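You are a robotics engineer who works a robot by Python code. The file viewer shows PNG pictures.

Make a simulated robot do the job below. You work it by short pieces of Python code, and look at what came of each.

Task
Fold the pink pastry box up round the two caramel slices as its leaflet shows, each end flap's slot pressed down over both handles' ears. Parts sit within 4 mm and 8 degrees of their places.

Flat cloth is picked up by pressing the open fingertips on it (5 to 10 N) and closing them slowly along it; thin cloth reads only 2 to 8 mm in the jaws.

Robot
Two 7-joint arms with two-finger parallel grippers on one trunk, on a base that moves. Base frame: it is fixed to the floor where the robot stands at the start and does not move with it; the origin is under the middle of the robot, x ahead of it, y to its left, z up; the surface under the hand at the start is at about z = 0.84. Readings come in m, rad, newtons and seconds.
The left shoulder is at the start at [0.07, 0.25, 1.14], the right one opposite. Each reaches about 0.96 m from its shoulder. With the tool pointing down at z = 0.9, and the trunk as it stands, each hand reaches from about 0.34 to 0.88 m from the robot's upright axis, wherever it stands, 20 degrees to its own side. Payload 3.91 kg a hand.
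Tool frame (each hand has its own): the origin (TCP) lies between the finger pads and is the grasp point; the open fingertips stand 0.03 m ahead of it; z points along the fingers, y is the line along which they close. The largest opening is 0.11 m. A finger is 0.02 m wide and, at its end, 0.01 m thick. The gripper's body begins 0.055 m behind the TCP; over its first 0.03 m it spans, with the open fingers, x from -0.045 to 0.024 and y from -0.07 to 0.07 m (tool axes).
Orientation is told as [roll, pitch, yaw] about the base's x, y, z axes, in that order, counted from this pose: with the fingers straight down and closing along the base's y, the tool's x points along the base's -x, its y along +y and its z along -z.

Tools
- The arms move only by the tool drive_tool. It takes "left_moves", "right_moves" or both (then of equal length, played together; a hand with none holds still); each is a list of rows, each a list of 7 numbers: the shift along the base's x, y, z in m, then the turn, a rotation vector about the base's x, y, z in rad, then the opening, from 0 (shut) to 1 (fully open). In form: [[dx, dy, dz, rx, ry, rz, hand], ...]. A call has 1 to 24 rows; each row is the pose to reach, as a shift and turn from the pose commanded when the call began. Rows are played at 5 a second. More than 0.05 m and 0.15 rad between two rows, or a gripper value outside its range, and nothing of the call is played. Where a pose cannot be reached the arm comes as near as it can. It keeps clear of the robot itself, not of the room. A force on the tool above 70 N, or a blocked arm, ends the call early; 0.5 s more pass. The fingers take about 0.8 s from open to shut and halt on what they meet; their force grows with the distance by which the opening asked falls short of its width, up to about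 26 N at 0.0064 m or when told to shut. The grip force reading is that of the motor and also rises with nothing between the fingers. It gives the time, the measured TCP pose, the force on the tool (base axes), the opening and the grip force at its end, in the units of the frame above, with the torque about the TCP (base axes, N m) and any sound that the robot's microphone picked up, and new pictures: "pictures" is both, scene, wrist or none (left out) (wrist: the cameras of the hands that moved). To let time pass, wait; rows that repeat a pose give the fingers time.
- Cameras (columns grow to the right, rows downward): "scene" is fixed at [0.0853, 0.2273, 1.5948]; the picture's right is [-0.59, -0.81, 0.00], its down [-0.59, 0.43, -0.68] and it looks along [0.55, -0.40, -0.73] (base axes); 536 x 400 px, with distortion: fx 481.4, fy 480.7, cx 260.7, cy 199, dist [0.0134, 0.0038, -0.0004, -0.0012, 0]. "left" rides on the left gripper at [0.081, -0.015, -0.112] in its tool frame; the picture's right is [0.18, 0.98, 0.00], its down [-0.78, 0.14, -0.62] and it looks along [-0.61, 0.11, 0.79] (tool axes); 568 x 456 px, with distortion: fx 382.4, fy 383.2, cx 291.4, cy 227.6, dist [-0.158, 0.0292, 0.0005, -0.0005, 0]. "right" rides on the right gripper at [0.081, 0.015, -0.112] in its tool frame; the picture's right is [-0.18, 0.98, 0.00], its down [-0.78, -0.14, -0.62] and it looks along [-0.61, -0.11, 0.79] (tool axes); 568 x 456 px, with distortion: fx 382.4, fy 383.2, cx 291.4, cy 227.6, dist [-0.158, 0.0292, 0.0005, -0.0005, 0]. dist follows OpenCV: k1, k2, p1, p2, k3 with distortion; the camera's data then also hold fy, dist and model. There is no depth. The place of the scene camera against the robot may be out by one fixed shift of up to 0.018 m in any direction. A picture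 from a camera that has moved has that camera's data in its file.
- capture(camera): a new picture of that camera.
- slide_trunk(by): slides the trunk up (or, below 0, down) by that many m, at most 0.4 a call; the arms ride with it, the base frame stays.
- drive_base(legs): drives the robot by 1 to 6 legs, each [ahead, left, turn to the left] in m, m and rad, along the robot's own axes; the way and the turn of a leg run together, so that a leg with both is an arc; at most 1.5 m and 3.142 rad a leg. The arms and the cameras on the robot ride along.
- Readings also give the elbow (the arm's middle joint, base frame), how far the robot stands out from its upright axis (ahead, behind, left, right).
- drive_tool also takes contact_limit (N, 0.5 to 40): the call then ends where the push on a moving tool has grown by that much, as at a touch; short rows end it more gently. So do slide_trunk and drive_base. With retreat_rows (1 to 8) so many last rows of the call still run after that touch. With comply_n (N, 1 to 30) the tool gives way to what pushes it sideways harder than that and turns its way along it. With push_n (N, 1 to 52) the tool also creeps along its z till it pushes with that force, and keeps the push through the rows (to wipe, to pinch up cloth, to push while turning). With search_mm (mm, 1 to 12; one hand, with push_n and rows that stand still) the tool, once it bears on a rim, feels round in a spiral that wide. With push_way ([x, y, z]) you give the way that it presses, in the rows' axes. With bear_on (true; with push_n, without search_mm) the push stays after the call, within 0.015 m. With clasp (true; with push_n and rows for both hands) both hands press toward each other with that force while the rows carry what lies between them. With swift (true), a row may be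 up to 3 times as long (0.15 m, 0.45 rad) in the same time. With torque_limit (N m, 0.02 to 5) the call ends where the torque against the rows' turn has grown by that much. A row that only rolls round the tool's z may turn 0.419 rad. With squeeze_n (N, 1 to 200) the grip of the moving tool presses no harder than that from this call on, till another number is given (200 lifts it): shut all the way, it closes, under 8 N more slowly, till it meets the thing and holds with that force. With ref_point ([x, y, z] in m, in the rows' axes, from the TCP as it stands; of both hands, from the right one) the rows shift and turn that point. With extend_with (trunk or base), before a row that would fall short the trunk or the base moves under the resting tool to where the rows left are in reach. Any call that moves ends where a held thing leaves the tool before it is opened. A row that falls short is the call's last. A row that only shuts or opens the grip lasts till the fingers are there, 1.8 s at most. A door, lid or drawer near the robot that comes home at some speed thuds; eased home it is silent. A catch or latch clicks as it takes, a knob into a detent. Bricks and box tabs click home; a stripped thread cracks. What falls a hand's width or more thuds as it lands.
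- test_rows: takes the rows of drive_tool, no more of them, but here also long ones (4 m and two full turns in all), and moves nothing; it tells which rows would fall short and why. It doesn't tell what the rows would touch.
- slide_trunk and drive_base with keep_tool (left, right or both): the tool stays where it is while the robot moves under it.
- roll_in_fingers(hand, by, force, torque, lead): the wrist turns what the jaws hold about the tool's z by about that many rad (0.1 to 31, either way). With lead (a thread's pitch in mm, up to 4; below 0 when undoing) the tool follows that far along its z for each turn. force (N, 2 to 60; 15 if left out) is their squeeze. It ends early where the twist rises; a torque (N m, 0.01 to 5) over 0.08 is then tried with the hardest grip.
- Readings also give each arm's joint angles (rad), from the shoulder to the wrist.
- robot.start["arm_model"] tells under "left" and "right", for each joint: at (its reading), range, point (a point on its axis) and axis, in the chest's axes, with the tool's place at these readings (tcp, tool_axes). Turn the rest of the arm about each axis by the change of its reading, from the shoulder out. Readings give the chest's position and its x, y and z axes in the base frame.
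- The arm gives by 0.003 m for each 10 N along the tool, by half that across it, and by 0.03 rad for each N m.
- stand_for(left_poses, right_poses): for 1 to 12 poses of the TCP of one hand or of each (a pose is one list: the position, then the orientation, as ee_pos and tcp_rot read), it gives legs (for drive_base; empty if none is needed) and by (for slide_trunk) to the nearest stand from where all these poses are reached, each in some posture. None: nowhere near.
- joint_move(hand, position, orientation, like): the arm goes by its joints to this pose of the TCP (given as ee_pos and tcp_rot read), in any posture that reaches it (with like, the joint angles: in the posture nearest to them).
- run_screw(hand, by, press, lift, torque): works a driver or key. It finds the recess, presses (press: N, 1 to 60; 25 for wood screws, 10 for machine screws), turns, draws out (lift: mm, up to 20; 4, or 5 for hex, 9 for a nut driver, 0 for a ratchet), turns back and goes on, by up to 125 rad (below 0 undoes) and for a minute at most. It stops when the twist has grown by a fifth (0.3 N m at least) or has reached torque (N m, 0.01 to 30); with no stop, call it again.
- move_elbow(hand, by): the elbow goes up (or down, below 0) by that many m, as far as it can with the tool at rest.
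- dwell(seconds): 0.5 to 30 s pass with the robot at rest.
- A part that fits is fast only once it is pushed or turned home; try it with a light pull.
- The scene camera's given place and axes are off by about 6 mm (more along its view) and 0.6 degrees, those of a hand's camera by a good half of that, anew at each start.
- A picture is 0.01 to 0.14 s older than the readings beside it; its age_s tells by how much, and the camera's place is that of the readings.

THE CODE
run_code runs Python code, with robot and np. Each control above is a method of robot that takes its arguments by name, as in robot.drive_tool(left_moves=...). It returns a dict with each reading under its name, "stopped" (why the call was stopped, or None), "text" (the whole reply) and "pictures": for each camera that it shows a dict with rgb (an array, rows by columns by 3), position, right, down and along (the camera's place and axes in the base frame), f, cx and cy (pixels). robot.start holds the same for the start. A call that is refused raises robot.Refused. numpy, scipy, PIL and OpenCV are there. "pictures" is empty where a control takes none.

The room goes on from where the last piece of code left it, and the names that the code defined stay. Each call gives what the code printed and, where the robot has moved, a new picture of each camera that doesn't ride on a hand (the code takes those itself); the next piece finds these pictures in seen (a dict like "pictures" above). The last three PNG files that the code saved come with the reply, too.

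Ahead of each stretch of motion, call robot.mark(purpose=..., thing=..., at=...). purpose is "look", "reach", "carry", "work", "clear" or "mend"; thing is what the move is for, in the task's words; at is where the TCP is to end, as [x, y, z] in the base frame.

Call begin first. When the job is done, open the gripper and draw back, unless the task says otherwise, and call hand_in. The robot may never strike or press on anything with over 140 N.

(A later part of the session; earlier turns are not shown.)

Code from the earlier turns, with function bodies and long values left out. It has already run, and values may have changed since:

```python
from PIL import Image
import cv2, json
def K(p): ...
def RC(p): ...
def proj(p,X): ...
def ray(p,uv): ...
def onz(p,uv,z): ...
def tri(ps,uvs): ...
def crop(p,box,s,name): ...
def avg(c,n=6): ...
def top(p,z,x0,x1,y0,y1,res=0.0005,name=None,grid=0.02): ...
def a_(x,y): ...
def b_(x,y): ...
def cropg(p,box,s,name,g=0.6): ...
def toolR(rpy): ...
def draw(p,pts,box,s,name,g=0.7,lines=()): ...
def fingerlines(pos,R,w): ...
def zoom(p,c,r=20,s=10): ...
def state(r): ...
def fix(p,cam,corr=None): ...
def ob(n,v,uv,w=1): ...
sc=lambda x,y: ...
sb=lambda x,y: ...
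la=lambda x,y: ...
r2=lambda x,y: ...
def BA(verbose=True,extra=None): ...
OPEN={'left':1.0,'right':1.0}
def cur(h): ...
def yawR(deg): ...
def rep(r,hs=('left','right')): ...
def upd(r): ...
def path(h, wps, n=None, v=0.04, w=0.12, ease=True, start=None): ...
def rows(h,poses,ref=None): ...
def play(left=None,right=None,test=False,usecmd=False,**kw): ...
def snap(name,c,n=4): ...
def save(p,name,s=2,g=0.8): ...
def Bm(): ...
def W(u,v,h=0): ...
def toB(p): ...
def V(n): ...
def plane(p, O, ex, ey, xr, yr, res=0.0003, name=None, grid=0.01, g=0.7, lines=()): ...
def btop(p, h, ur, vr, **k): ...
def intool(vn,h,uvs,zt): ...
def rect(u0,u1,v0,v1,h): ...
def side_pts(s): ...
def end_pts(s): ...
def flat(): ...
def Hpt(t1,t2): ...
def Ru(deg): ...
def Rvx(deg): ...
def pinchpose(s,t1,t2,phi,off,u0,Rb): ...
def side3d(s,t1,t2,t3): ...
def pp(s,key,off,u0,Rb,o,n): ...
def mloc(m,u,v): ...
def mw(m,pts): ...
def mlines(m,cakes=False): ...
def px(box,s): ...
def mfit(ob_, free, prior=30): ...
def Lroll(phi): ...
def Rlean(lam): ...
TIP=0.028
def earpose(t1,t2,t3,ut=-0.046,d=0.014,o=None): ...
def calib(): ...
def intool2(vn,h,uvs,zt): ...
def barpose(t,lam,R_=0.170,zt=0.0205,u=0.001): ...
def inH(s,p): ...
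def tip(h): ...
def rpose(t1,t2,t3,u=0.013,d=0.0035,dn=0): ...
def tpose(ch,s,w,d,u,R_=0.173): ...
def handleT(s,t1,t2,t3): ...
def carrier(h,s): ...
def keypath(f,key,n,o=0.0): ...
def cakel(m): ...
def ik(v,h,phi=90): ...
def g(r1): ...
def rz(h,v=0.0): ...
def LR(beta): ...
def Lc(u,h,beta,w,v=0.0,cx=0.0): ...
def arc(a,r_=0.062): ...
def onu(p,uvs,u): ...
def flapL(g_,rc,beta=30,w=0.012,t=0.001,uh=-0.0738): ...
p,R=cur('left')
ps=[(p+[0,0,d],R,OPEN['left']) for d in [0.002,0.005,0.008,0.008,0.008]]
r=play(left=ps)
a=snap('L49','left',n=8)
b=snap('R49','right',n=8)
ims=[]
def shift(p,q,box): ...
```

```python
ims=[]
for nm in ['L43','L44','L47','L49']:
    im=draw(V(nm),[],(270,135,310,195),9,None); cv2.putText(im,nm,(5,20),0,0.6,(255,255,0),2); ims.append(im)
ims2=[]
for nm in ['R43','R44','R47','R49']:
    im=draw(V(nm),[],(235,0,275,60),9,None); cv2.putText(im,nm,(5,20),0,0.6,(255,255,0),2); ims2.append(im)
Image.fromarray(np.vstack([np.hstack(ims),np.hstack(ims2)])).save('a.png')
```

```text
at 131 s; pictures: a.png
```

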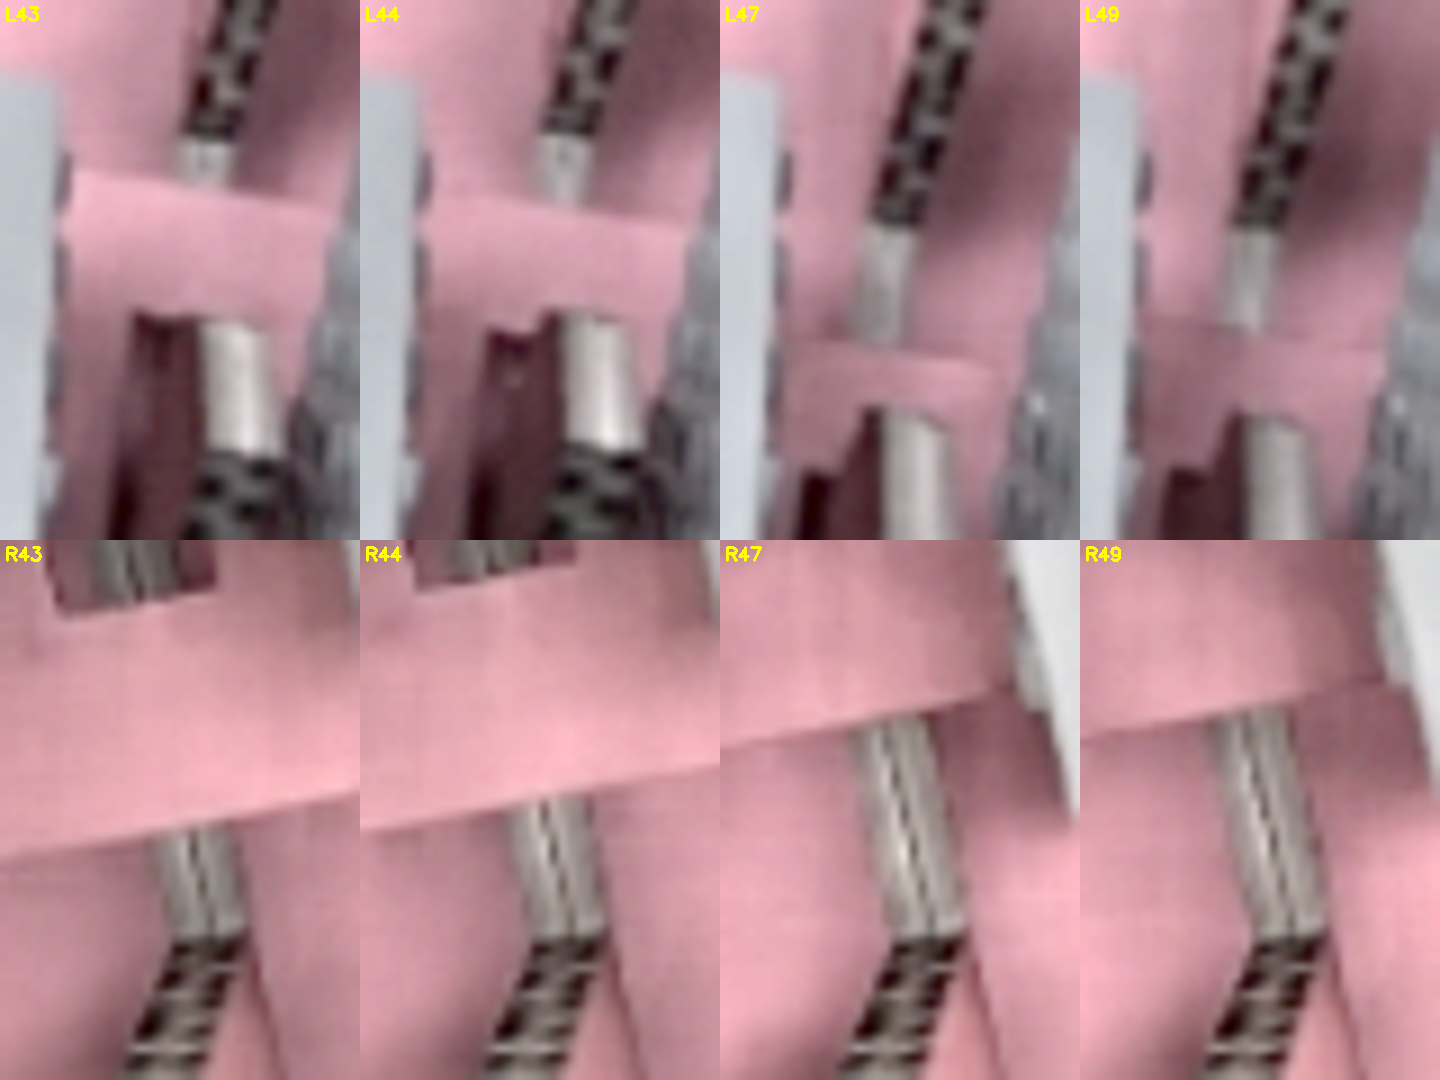

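```python
p,R=cur('left'); U=Bm()[:,0]
robot.mark(purpose='work',thing='near end flap',at=list(p+[0,0,-0.004]))
ps=[(p+U*du+[0,0,dz],R,OPEN['left']) for du,dz in [(-0.004,0),(-0.009,-0.0005),(-0.0125,-0.002),(-0.012,-0.0035)]]
r=play(left=ps)
print(toB(tip('left'))*1000, toB(tip('right'))*1000)
p,R=cur('left')
ps=[(p+U*d,R,OPEN['left']) for d in [0,0,0.001,0.002,0.003,0.004,0.005,0.006,0.007,0.008,0.008]]
r=play(left=ps,push_n=9,push_way=[0,0,-1])
print(r['text'])
print(toB(tip('left'))*1000, toB(tip('right'))*1000)
a=snap('L50','left',n=8); b=snap('R50','right',n=8)
draw(b,[],(160,0,360,110),7,'b.png')
draw(a,[],(100,100,460,320),4,'a.png')
```

```text
t 132.3 stopped: None
  left pos [0.5577, -0.3129, 0.9494] rot [  -0.2   60.4 -169.4] F [0.3, -0.2, 2.6] T [-0.01, -0.05, -0.02] w 0.0118 gf 0.0
[-51.72399615  -0.30296429  81.0896857 ] [23.95539686 -1.3076959  70.00007   ]
t 134.9 stopped: None
  left pos [0.5644, -0.3125, 0.9479] rot [ 1.000e-01  6.080e+01 -1.693e+02] F [0.3, -0.2, 11.0] T [0.04, -0.18, 0.03] w 0.0118 gf 0.1
time: 134.9
left_ee_pos: [0.5644, -0.3125, 0.9479]
left_tcp_rot: [0.001, 1.062, -2.954]
left_contact_force: [0.3, -0.2, 11.0]
left_wrist_torque: [0.04, -0.18, 0.03]
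left_grip_width: 0.0118
left_finger_force: 0.1
left_joint angles: [1.721, -0.208, -1.972, 1.649, 0.757, -1.684, -0.984]
left_elbow: [0.4538, -0.011, 1.1963]
right_ee_pos: [0.6558, -0.296, 0.9528]
right_tcp_rot: [0.002, -0.003, 0.193]
right_contact_force: [-0.4, 0.1, 0.9]
right_wrist_torque: [-0.02, -0.06, -0.06]
right_grip_width: 0.0029
right_finger_force: 15.9
right_joint angles: [1.642, 0.513, -1.686, 1.496, -1.51, 1.492, -2.356]
right_elbow: [0.4278, -0.5897, 1.1701]
left joints allow a turn about the tool's z of: [1.745, -4.538]
trunk travel left (down, up): [-0.583, 0.357]
robot x, y, heading: [0.0013, -0.1557, -0.002]
stands out: [0.709, 0.29, 0.319, 0.507]
chest position: [0.0044, -0.1615, 1.1479]
chest axes: [[1.0, 0.0002, -0.004], [-0.0002, 1.0, 0.0012], [0.004, -0.0012, 1.0]]
[-44.97409608  -1.24602025  79.76046778] [23.5269789  -2.23243156 70.300182  ]
at 135 s; pictures: scene, b.png, a.png
```

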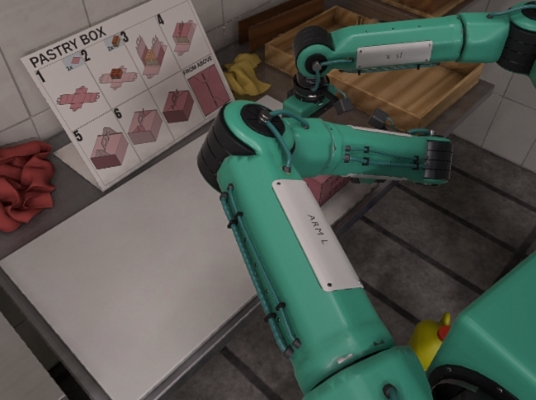

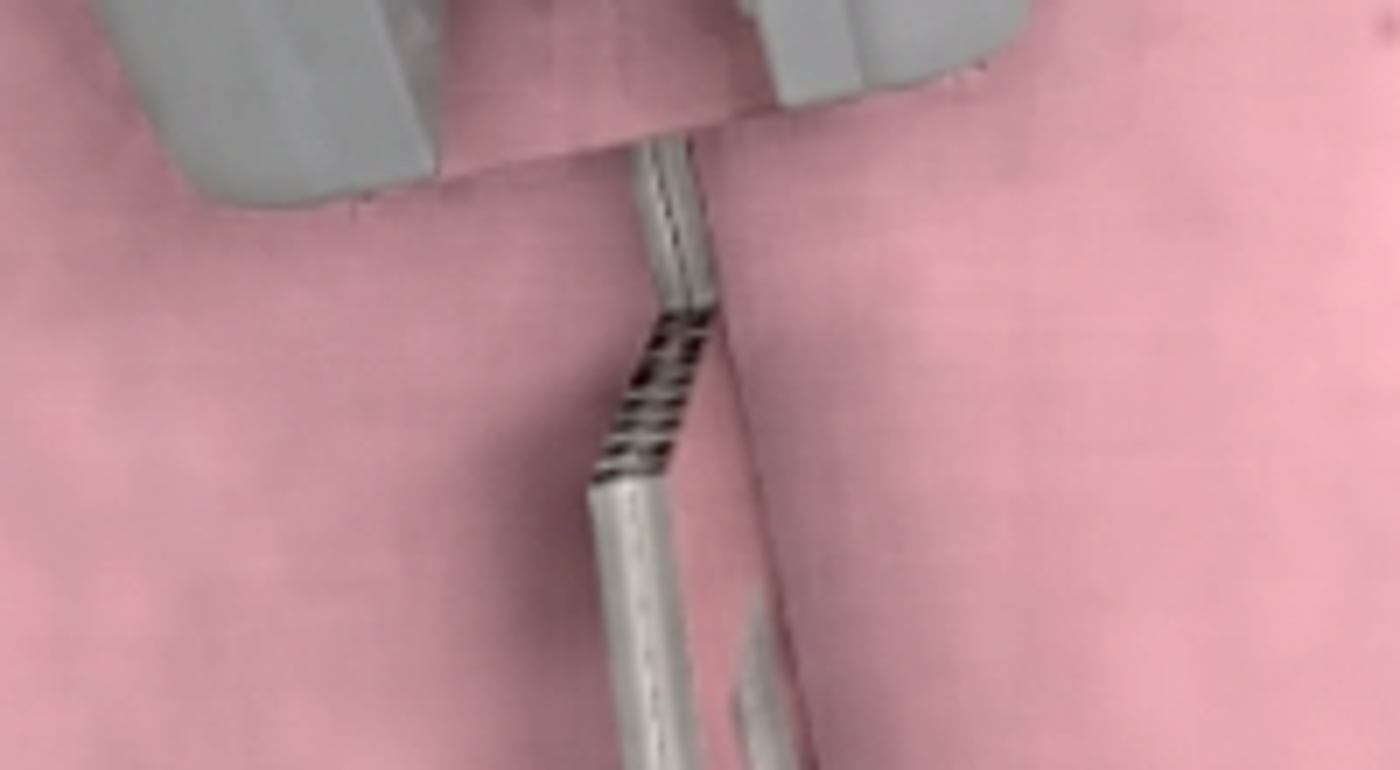

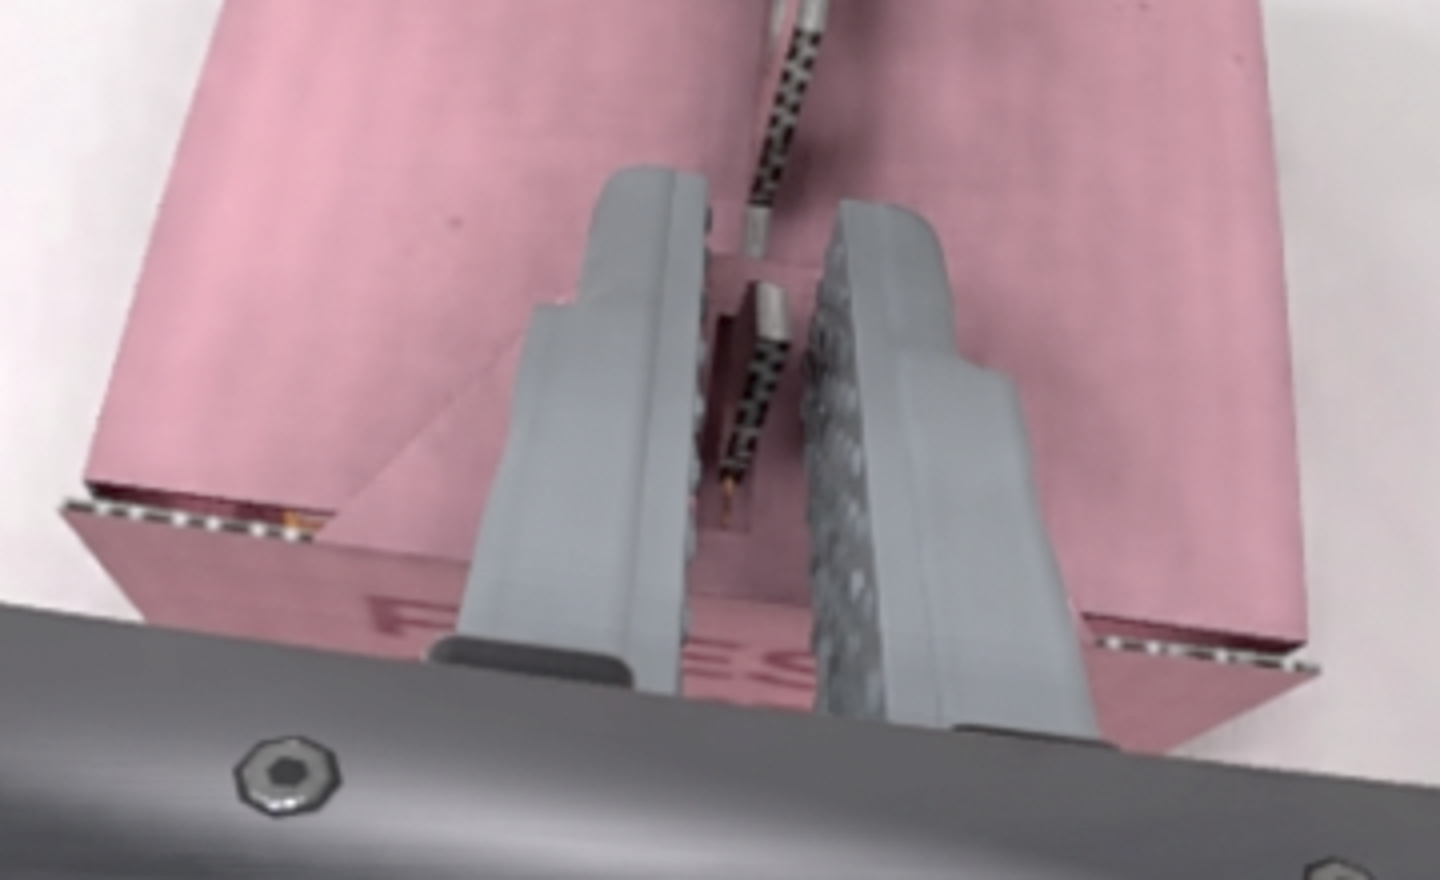

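```python
robot.mark(purpose='mend',thing='near end flap and wall',at=list(flapL(90,0.027)[0]))
ps=[flapL(g,rc) for g,rc in [(80,0.026),(65,0.023),(52,0.021),(48,0.021)]]
print([np.round(toB(p+R[:,2]*TIP)*1000,1) for p,R,o in ps])
r=play(left=ps)
print(toB(tip('left'))*1000)
a=snap('L51','left',n=4); draw(a,[],(100,100,460,320),3,'b.png')
ps=[flapL(g,rc) for g,rc in [(54,0.021),(62,0.021),(70,0.022),(78,0.023),(85,0.025),(90,0.027)]]
print([np.round(toB(p+R[:,2]*TIP)*1000,1) for p,R,o in ps])
p,R,o=ps[-1]
ps+=[(p+[0,0,-d]+U*du,R,o) for d,du in [(0.002,0.0005),(0.004,0.001),(0.006,0.0015),(0.007,0.002),(0.007,0.002),(0.007,0.002)]]
r=play(left=ps)
print(r['text'])
print(toB(tip('left'))*1000, toB(tip('right'))*1000)
a=snap('L52','left',n=8); b=snap('R52','right',n=8)
draw(b,[],(160,0,360,110),7,'c.png')
draw(a,[],(100,100,460,320),4,'a.png')
```

```text
[array([-49.7,  -0. ,  85. ]), array([-55.8,  -0. ,  87.8]), array([-60.2,   0. ,  88.7]), array([-60.9,  -0. ,  89.1])]
t 135.9 stopped: None
  left pos [0.5488, -0.3128, 0.9538] rot [-1.000e-01  5.950e+01 -1.691e+02] F [-1.6, -0.5, -0.4] T [0.0, -0.01, 0.01] w 0.0118 gf 0.1
[-60.68139931   1.57899682  85.07759499]
[array([-59.8,  -0. ,  88.4]), array([-58.2,   0. ,  87.4]), array([-55.7,  -0. ,  86.5]), array([-53.1,  -0. ,  85. ]), array([-49.7,  -0. ,  83.3]), array([-46.8,  -0. ,  81.7])]
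t 138.3 stopped: None
  left pos [0.5641, -0.3132, 0.9479] rot [  -0.2   60.7 -168.9] F [0.5, -0.5, 10.7] T [0.05, -0.23, -0.02] w 0.0118 gf 0.0
time: 138.3
left_ee_pos: [0.5641, -0.3132, 0.9479]
left_tcp_rot: [-0.003, 1.059, -2.947]
left_contact_force: [0.5, -0.5, 10.7]
left_mean force: [0.34, -0.34, 9.73]
left_wrist_torque: [0.05, -0.23, -0.02]
left_grip_width: 0.0118
left_finger_force: 0.0
left_joint angles: [1.716, -0.209, -1.967, 1.642, 0.761, -1.691, -0.988]
left_elbow: [0.4546, -0.011, 1.1966]
right_ee_pos: [0.6561, -0.2949, 0.9509]
right_tcp_rot: [0.002, -0.003, 0.193]
right_contact_force: [-1.0, -0.1, 0.1]
right_mean force: [-0.44, -0.12, -0.18]
right_wrist_torque: [0.04, -0.08, 0.01]
right_grip_width: 0.0029
right_finger_force: 15.9
right_joint angles: [1.642, 0.513, -1.688, 1.497, -1.51, 1.491, -2.356]
right_elbow: [0.4264, -0.5909, 1.1713]
left joints allow a turn about the tool's z of: [1.745, -4.538]
trunk travel left (down, up): [-0.583, 0.357]
robot x, y, heading: [0.0013, -0.1557, -0.002]
stands out: [0.709, 0.29, 0.319, 0.507]
chest position: [0.0044, -0.1615, 1.1479]
chest axes: [[1.0, 0.0002, -0.004], [-0.0002, 1.0, 0.0012], [0.004, -0.0012, 1.0]]
[-45.44288945  -1.59329809  79.68722431] [24.03038403 -1.20940504 68.400182  ]
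at 138 s; pictures: scene, b.png, c.png, a.png
```

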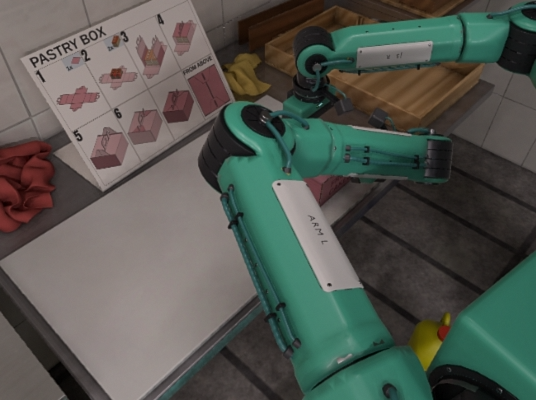

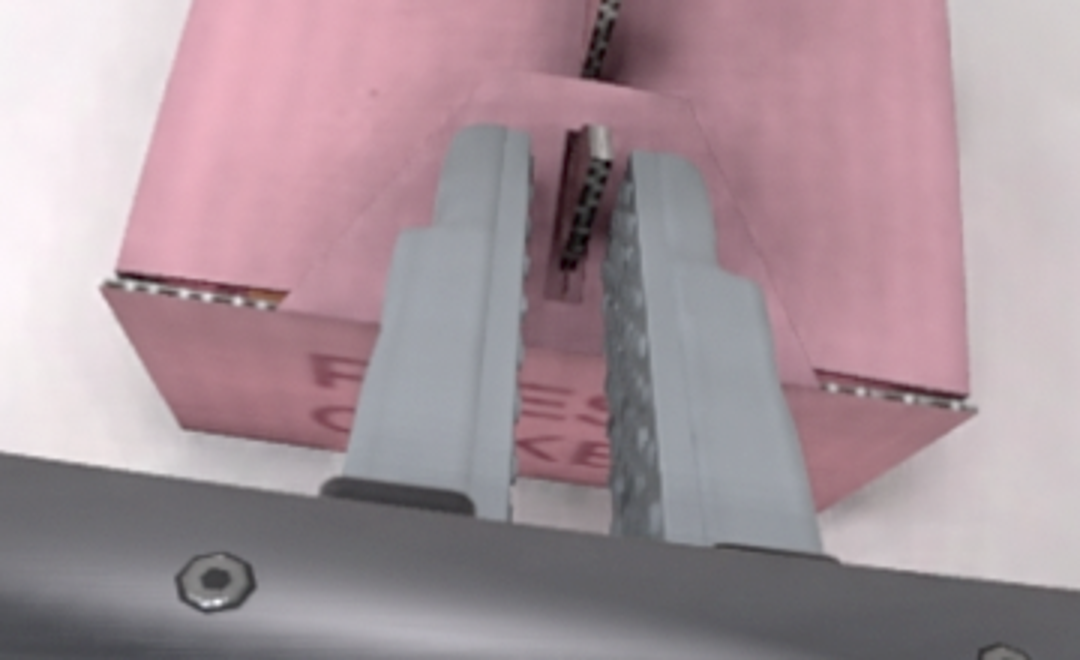

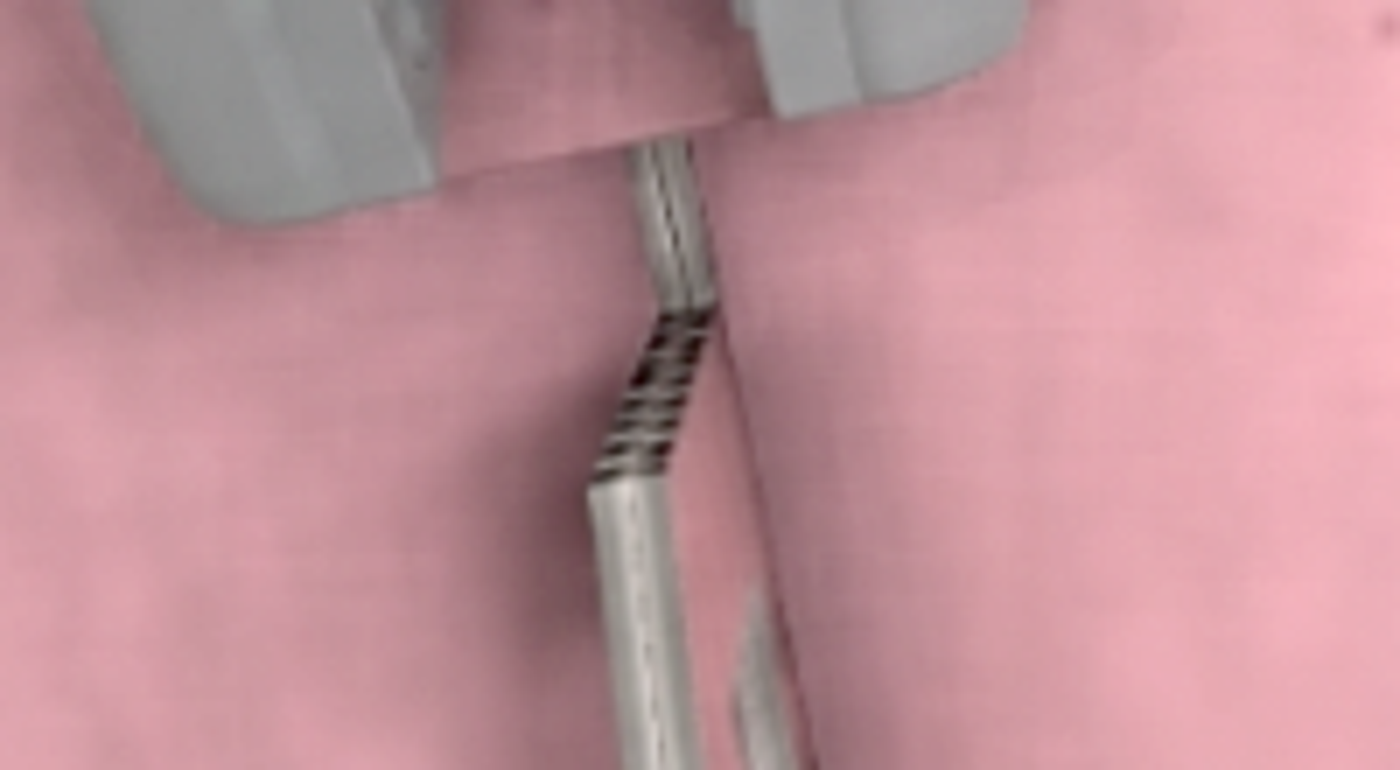

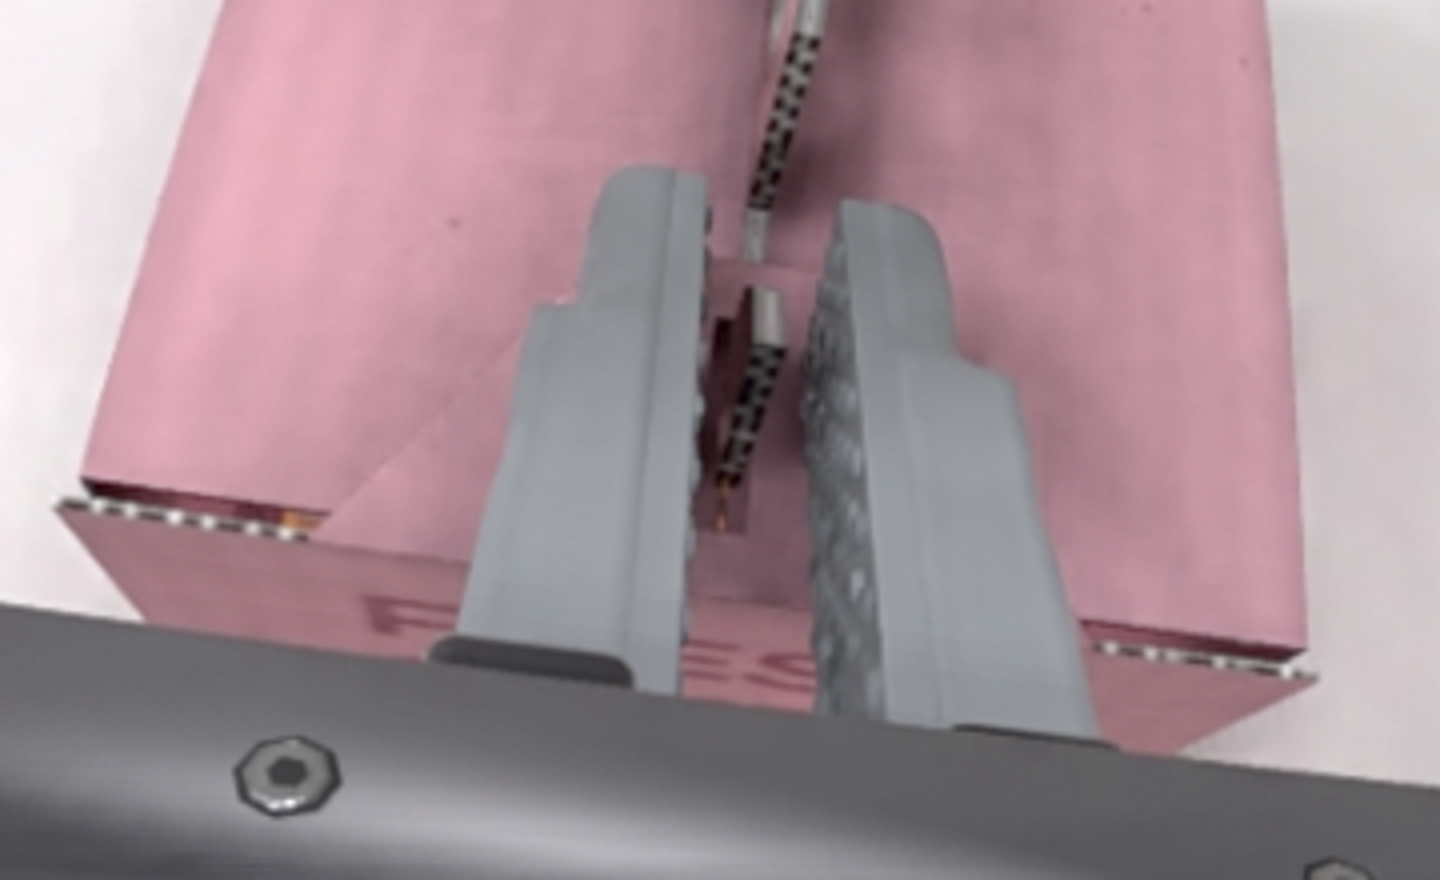

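```python
pl,Rl=cur('left'); pr,Rr=cur('right')
robot.mark(purpose='work',thing='near end flap, pressed over the ears',at=list(pl+U*0.006))
s=[0.15,0.3,0.45,0.6,0.75,0.9,1,1,1,1]
L=[(pl+U*0.007*k+[0,0,-0.003*k],Rl,OPEN['left']) for k in s]
Rr_=[(pr+[0,0,0.0055*k],Rr,0) for k in s]
r=play(left=L,right=Rr_,squeeze_n=25)
print(r['text'])
print(toB(tip('left'))*1000, toB(tip('right'))*1000)
a=snap('L53','left',n=8); b=snap('R53','right',n=8)
draw(b,[],(160,0,360,110),7,'c.png')
draw(a,[],(100,100,460,320),4,'a.png')
for pt in [(173,281),(447,245)]:
    print(pt,[shift(V('R47'),V(n),pt) for n in ['R44','R49','R50','R52','R53']])
```

```text
t 140.4 stopped: None
  left pos [0.5718, -0.3117, 0.9479] rot [ 1.000e-01  6.110e+01 -1.687e+02] F [-1.1, -0.3, 19.3] T [0.04, -0.34, 0.02] w 0.0118 gf 0.1
  right pos [0.6543, -0.2946, 0.9534] rot [ 0.  -0.7 11.1] F [-1.7, -0.8, -9.2] T [0.07, -0.33, 0.02] w 0.0028 gf 25.7
time: 140.4
left_ee_pos: [0.5718, -0.3117, 0.9479]
left_tcp_rot: [0.002, 1.067, -2.944]
left_contact_force: [-1.1, -0.3, 19.3]
left_mean force: [-0.7, -0.39, 18.68]
left_wrist_torque: [0.04, -0.34, 0.02]
left_grip_width: 0.0118
left_finger_force: 0.1
left_joint angles: [1.716, -0.206, -1.972, 1.632, 0.75, -1.681, -0.993]
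left_elbow: [0.4555, -0.0097, 1.1968]
right_ee_pos: [0.6543, -0.2946, 0.9534]
right_tcp_rot: [0.0, -0.013, 0.194]
right_contact_force: [-1.7, -0.8, -9.2]
right_mean force: [-2.5, -0.28, -8.84]
right_wrist_torque: [0.07, -0.33, 0.02]
right_grip_width: 0.0028
right_finger_force: 25.7
right_joint angles: [1.646, 0.518, -1.684, 1.508, -1.515, 1.487, -2.351]
right_elbow: [0.4271, -0.5916, 1.172]
left joints allow a turn about the tool's z of: [1.745, -4.538]
right joints allow a turn about the tool's z of: [5.411, -0.524]
trunk travel left (down, up): [-0.583, 0.357]
robot x, y, heading: [0.0013, -0.1557, -0.002]
stands out: [0.707, 0.29, 0.319, 0.509]
chest position: [0.0041, -0.1616, 1.1478]
chest axes: [[1.0, 0.0002, -0.0038], [-0.0002, 1.0, 0.0013], [0.0038, -0.0013, 1.0]]
[-37.48887877  -1.64867228  79.88292439] [22.60019038 -0.62817299 70.90236597]
(173, 281) [array([ 1.24, -3.98]), array([ 2.2 , -6.24]), array([ 1.  , -3.17]), array([ 0.73, -2.42]), array([ 1.2 , -1.42])]
(447, 245) [array([-1.87, -3.56]), array([-3.  , -5.88]), array([-1.49, -2.75]), array([-1.14, -2.23]), array([-0.9 , -1.94])]
at 140 s; pictures: scene, c.png, a.png
```

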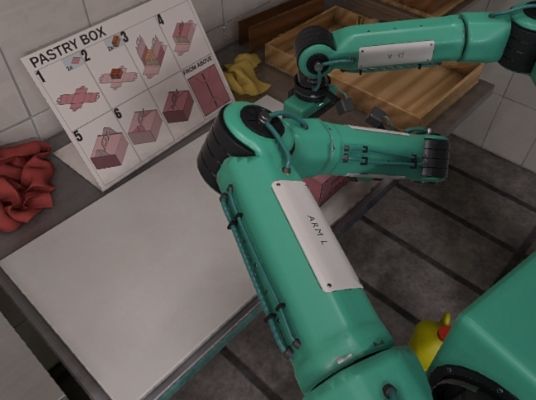

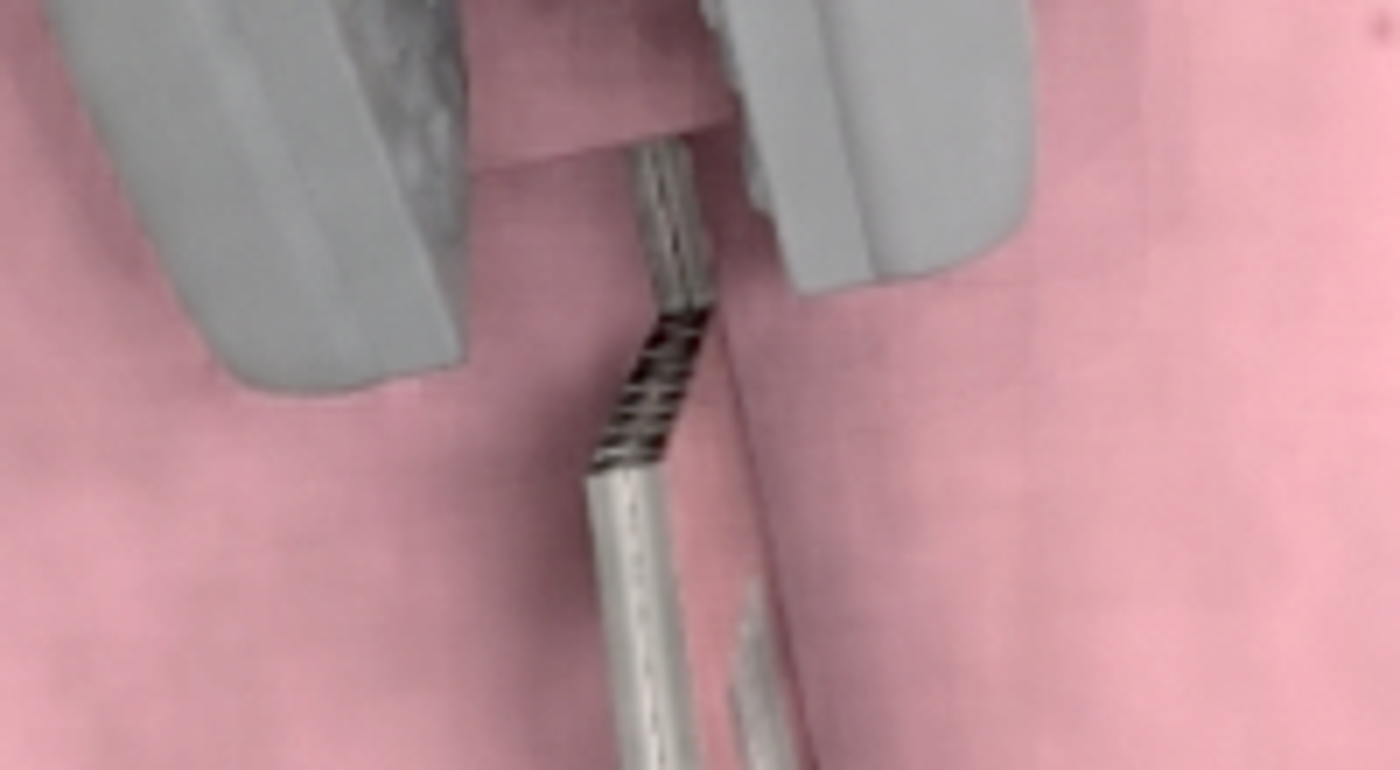

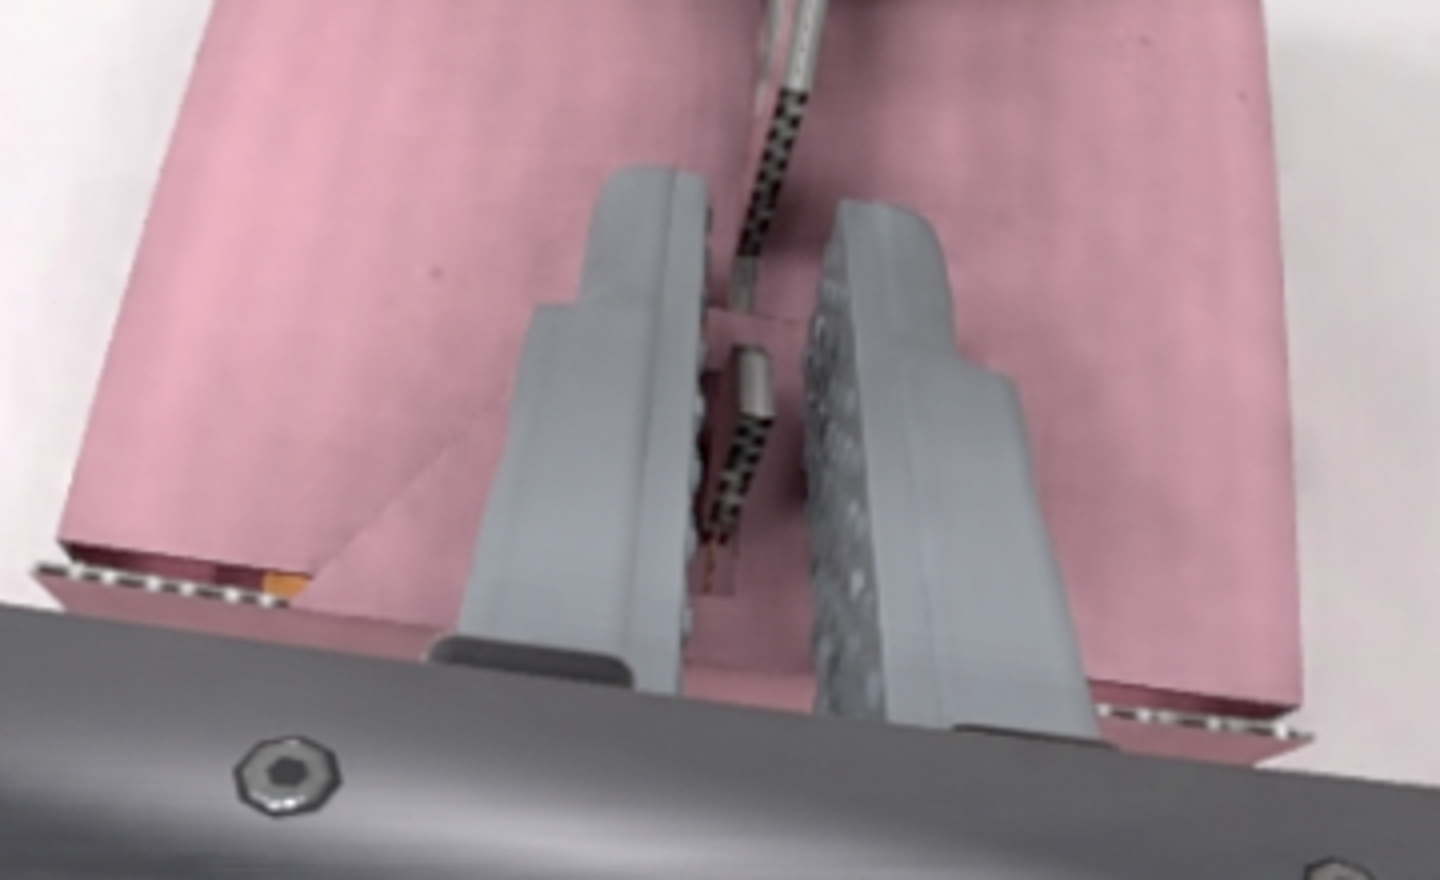

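```python
pl,Rl=cur('left'); pr,Rr=cur('right')
robot.mark(purpose='work',thing='handles, let the ears spread in the near slot',at=list(pr+[0,0,-0.003]))
s=[0.2,0.5,0.8,1,1,1,1,1,1]
op=[0,0,0,0,0.02,0.045,0.07,0.09,0.09]
L=[(pl-U*0.003*k+[0,0,0.0045*k],Rl,OPEN['left']) for k in s]
Rr_=[(pr+[0,0,-0.007*k],Rr,o) for k,o in zip(s,op)]
r=play(left=L,right=Rr_,squeeze_n=15)
print(r['text'])
print(toB(tip('left'))*1000, toB(tip('right'))*1000)
a=snap('L54','left',n=8); b=snap('R54','right',n=8)
draw(b,[],(130,0,430,260),4,'c.png')
draw(a,[],(100,0,460,320),4,'a.png')
for pt in [(173,281),(447,245)]:
    print(pt,[shift(V('R47'),V(n),pt) for n in ['R44','R54']])
```

```text
t 142.3 stopped: None
  left pos [0.5689, -0.3119, 0.9456] rot [  -0.3   60.2 -169.1] F [0.2, -0.7, 2.4] T [-0.02, -0.07, -0.04] w 0.0118 gf 0.1
  right pos [0.6553, -0.2943, 0.953] rot [-0.1 -0.1 11.1] F [-0.3, 0.4, 0.0] T [0.01, -0.01, 0.01] w 0.0102 gf 0.1
time: 142.3
left_ee_pos: [0.5689, -0.3119, 0.9456]
left_tcp_rot: [-0.006, 1.051, -2.952]
left_contact_force: [0.2, -0.7, 2.4]
left_mean force: [0.37, 0.14, 3.58]
left_wrist_torque: [-0.02, -0.07, -0.04]
left_grip_width: 0.0118
left_finger_force: 0.1
left_joint angles: [1.712, -0.204, -1.969, 1.635, 0.761, -1.679, -0.995]
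left_elbow: [0.4552, -0.0108, 1.1956]
right_ee_pos: [0.6553, -0.2943, 0.953]
right_tcp_rot: [-0.001, -0.002, 0.193]
right_contact_force: [-0.3, 0.4, 0.0]
right_mean force: [-0.23, 0.47, -0.61]
right_wrist_torque: [0.01, -0.01, 0.01]
right_grip_width: 0.0102
right_finger_force: 0.1
right_joint angles: [1.642, 0.511, -1.684, 1.496, -1.51, 1.496, -2.356]
right_elbow: [0.4252, -0.5876, 1.1736]
left joints allow a turn about the tool's z of: [1.745, -4.538]
right joints allow a turn about the tool's z of: [5.411, -0.524]
trunk travel left (down, up): [-0.583, 0.357]
robot x, y, heading: [0.0013, -0.1557, -0.002]
stands out: [0.71, 0.29, 0.319, 0.506]
chest position: [0.0047, -0.1615, 1.1478]
chest axes: [[1.0, 0.0002, -0.0042], [-0.0002, 1.0, 0.0013], [0.0042, -0.0013, 1.0]]
[-40.59351211  -1.26624926  77.19255581] [23.33102786 -0.55247479 70.50007   ]
(173, 281) [array([ 1.24, -3.98]), array([ 1.53, -1.29])]
(447, 245) [array([-1.87, -3.56]), array([ 3.27, -1.95])]
at 142 s; pictures: scene, c.png, a.png
```

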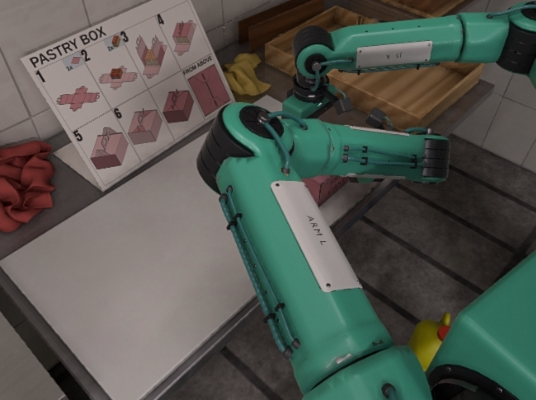

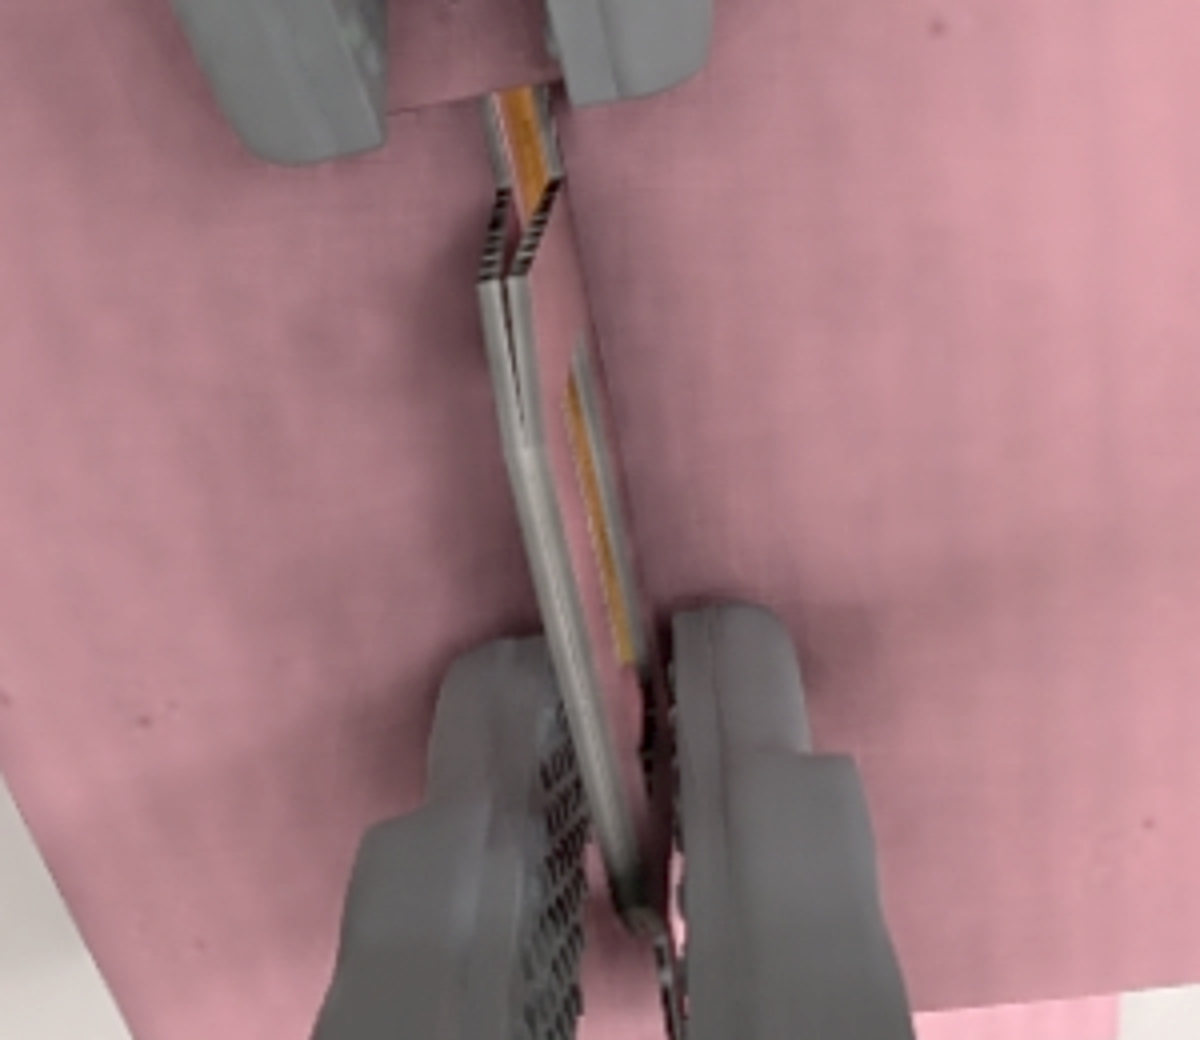

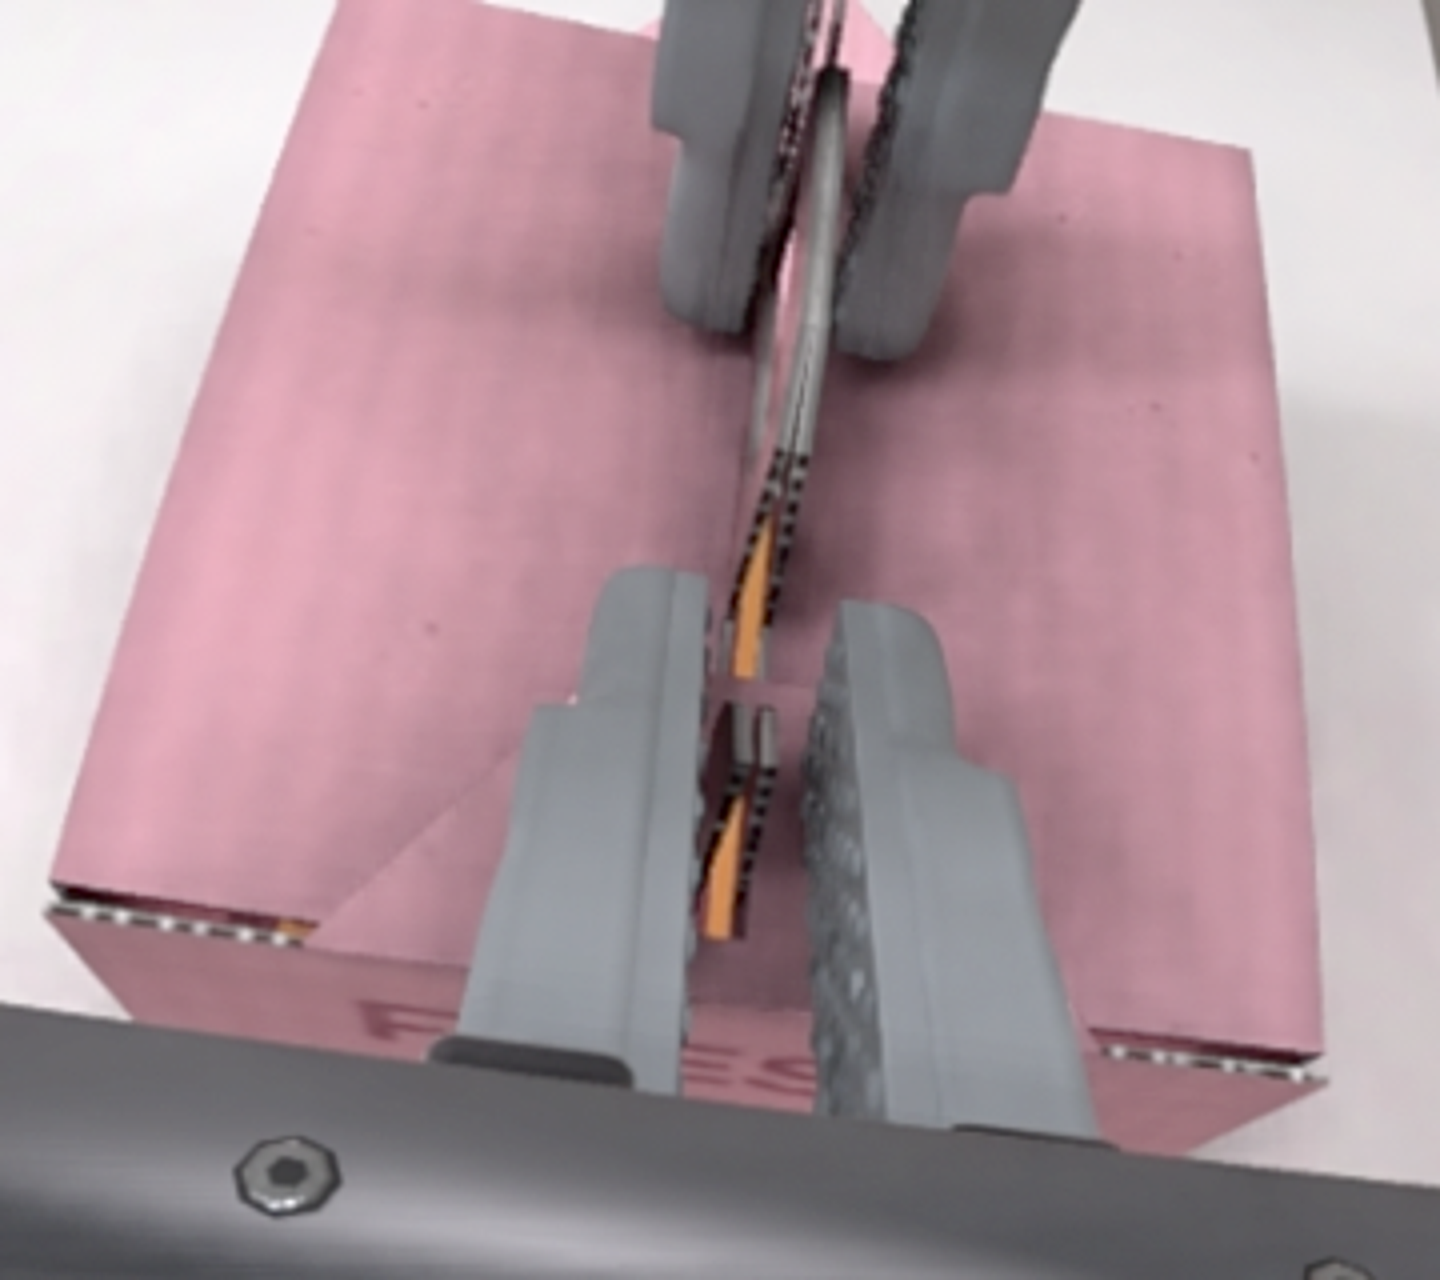

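```python
pl,Rl=cur('left')
robot.mark(purpose='work',thing='near end flap, check that it holds',at=list(pl+[0,0,0.010]))
L=[(pl+[0,0,d],Rl,OPEN['left']) for d in [0.002,0.005,0.008,0.011,0.011,0.011]]
r=play(left=L)
print(r['left_mean force'],r['right_mean force'])
print(toB(tip('left'))*1000, toB(tip('right'))*1000)
a=snap('L55','left',n=8); b=snap('R55','right',n=8)
draw(b,[],(130,0,430,260),4,'c.png')
draw(a,[],(100,0,460,320),4,'a.png')
```

```text
t 143.6 stopped: None
  left pos [0.5679, -0.3113, 0.9573] rot [  -0.3   60.1 -169.2] F [0.3, 0.6, 1.5] T [-0.01, 0.0, 0.04] w 0.0118 gf 0.1
[-0.33, 0.64, 0.68] [0.33, -0.24, 1.22]
[-41.48907274  -0.53952255  88.84390423] [23.20484714 -0.5335423  70.800028  ]
at 144 s; pictures: scene, c.png, a.png
```

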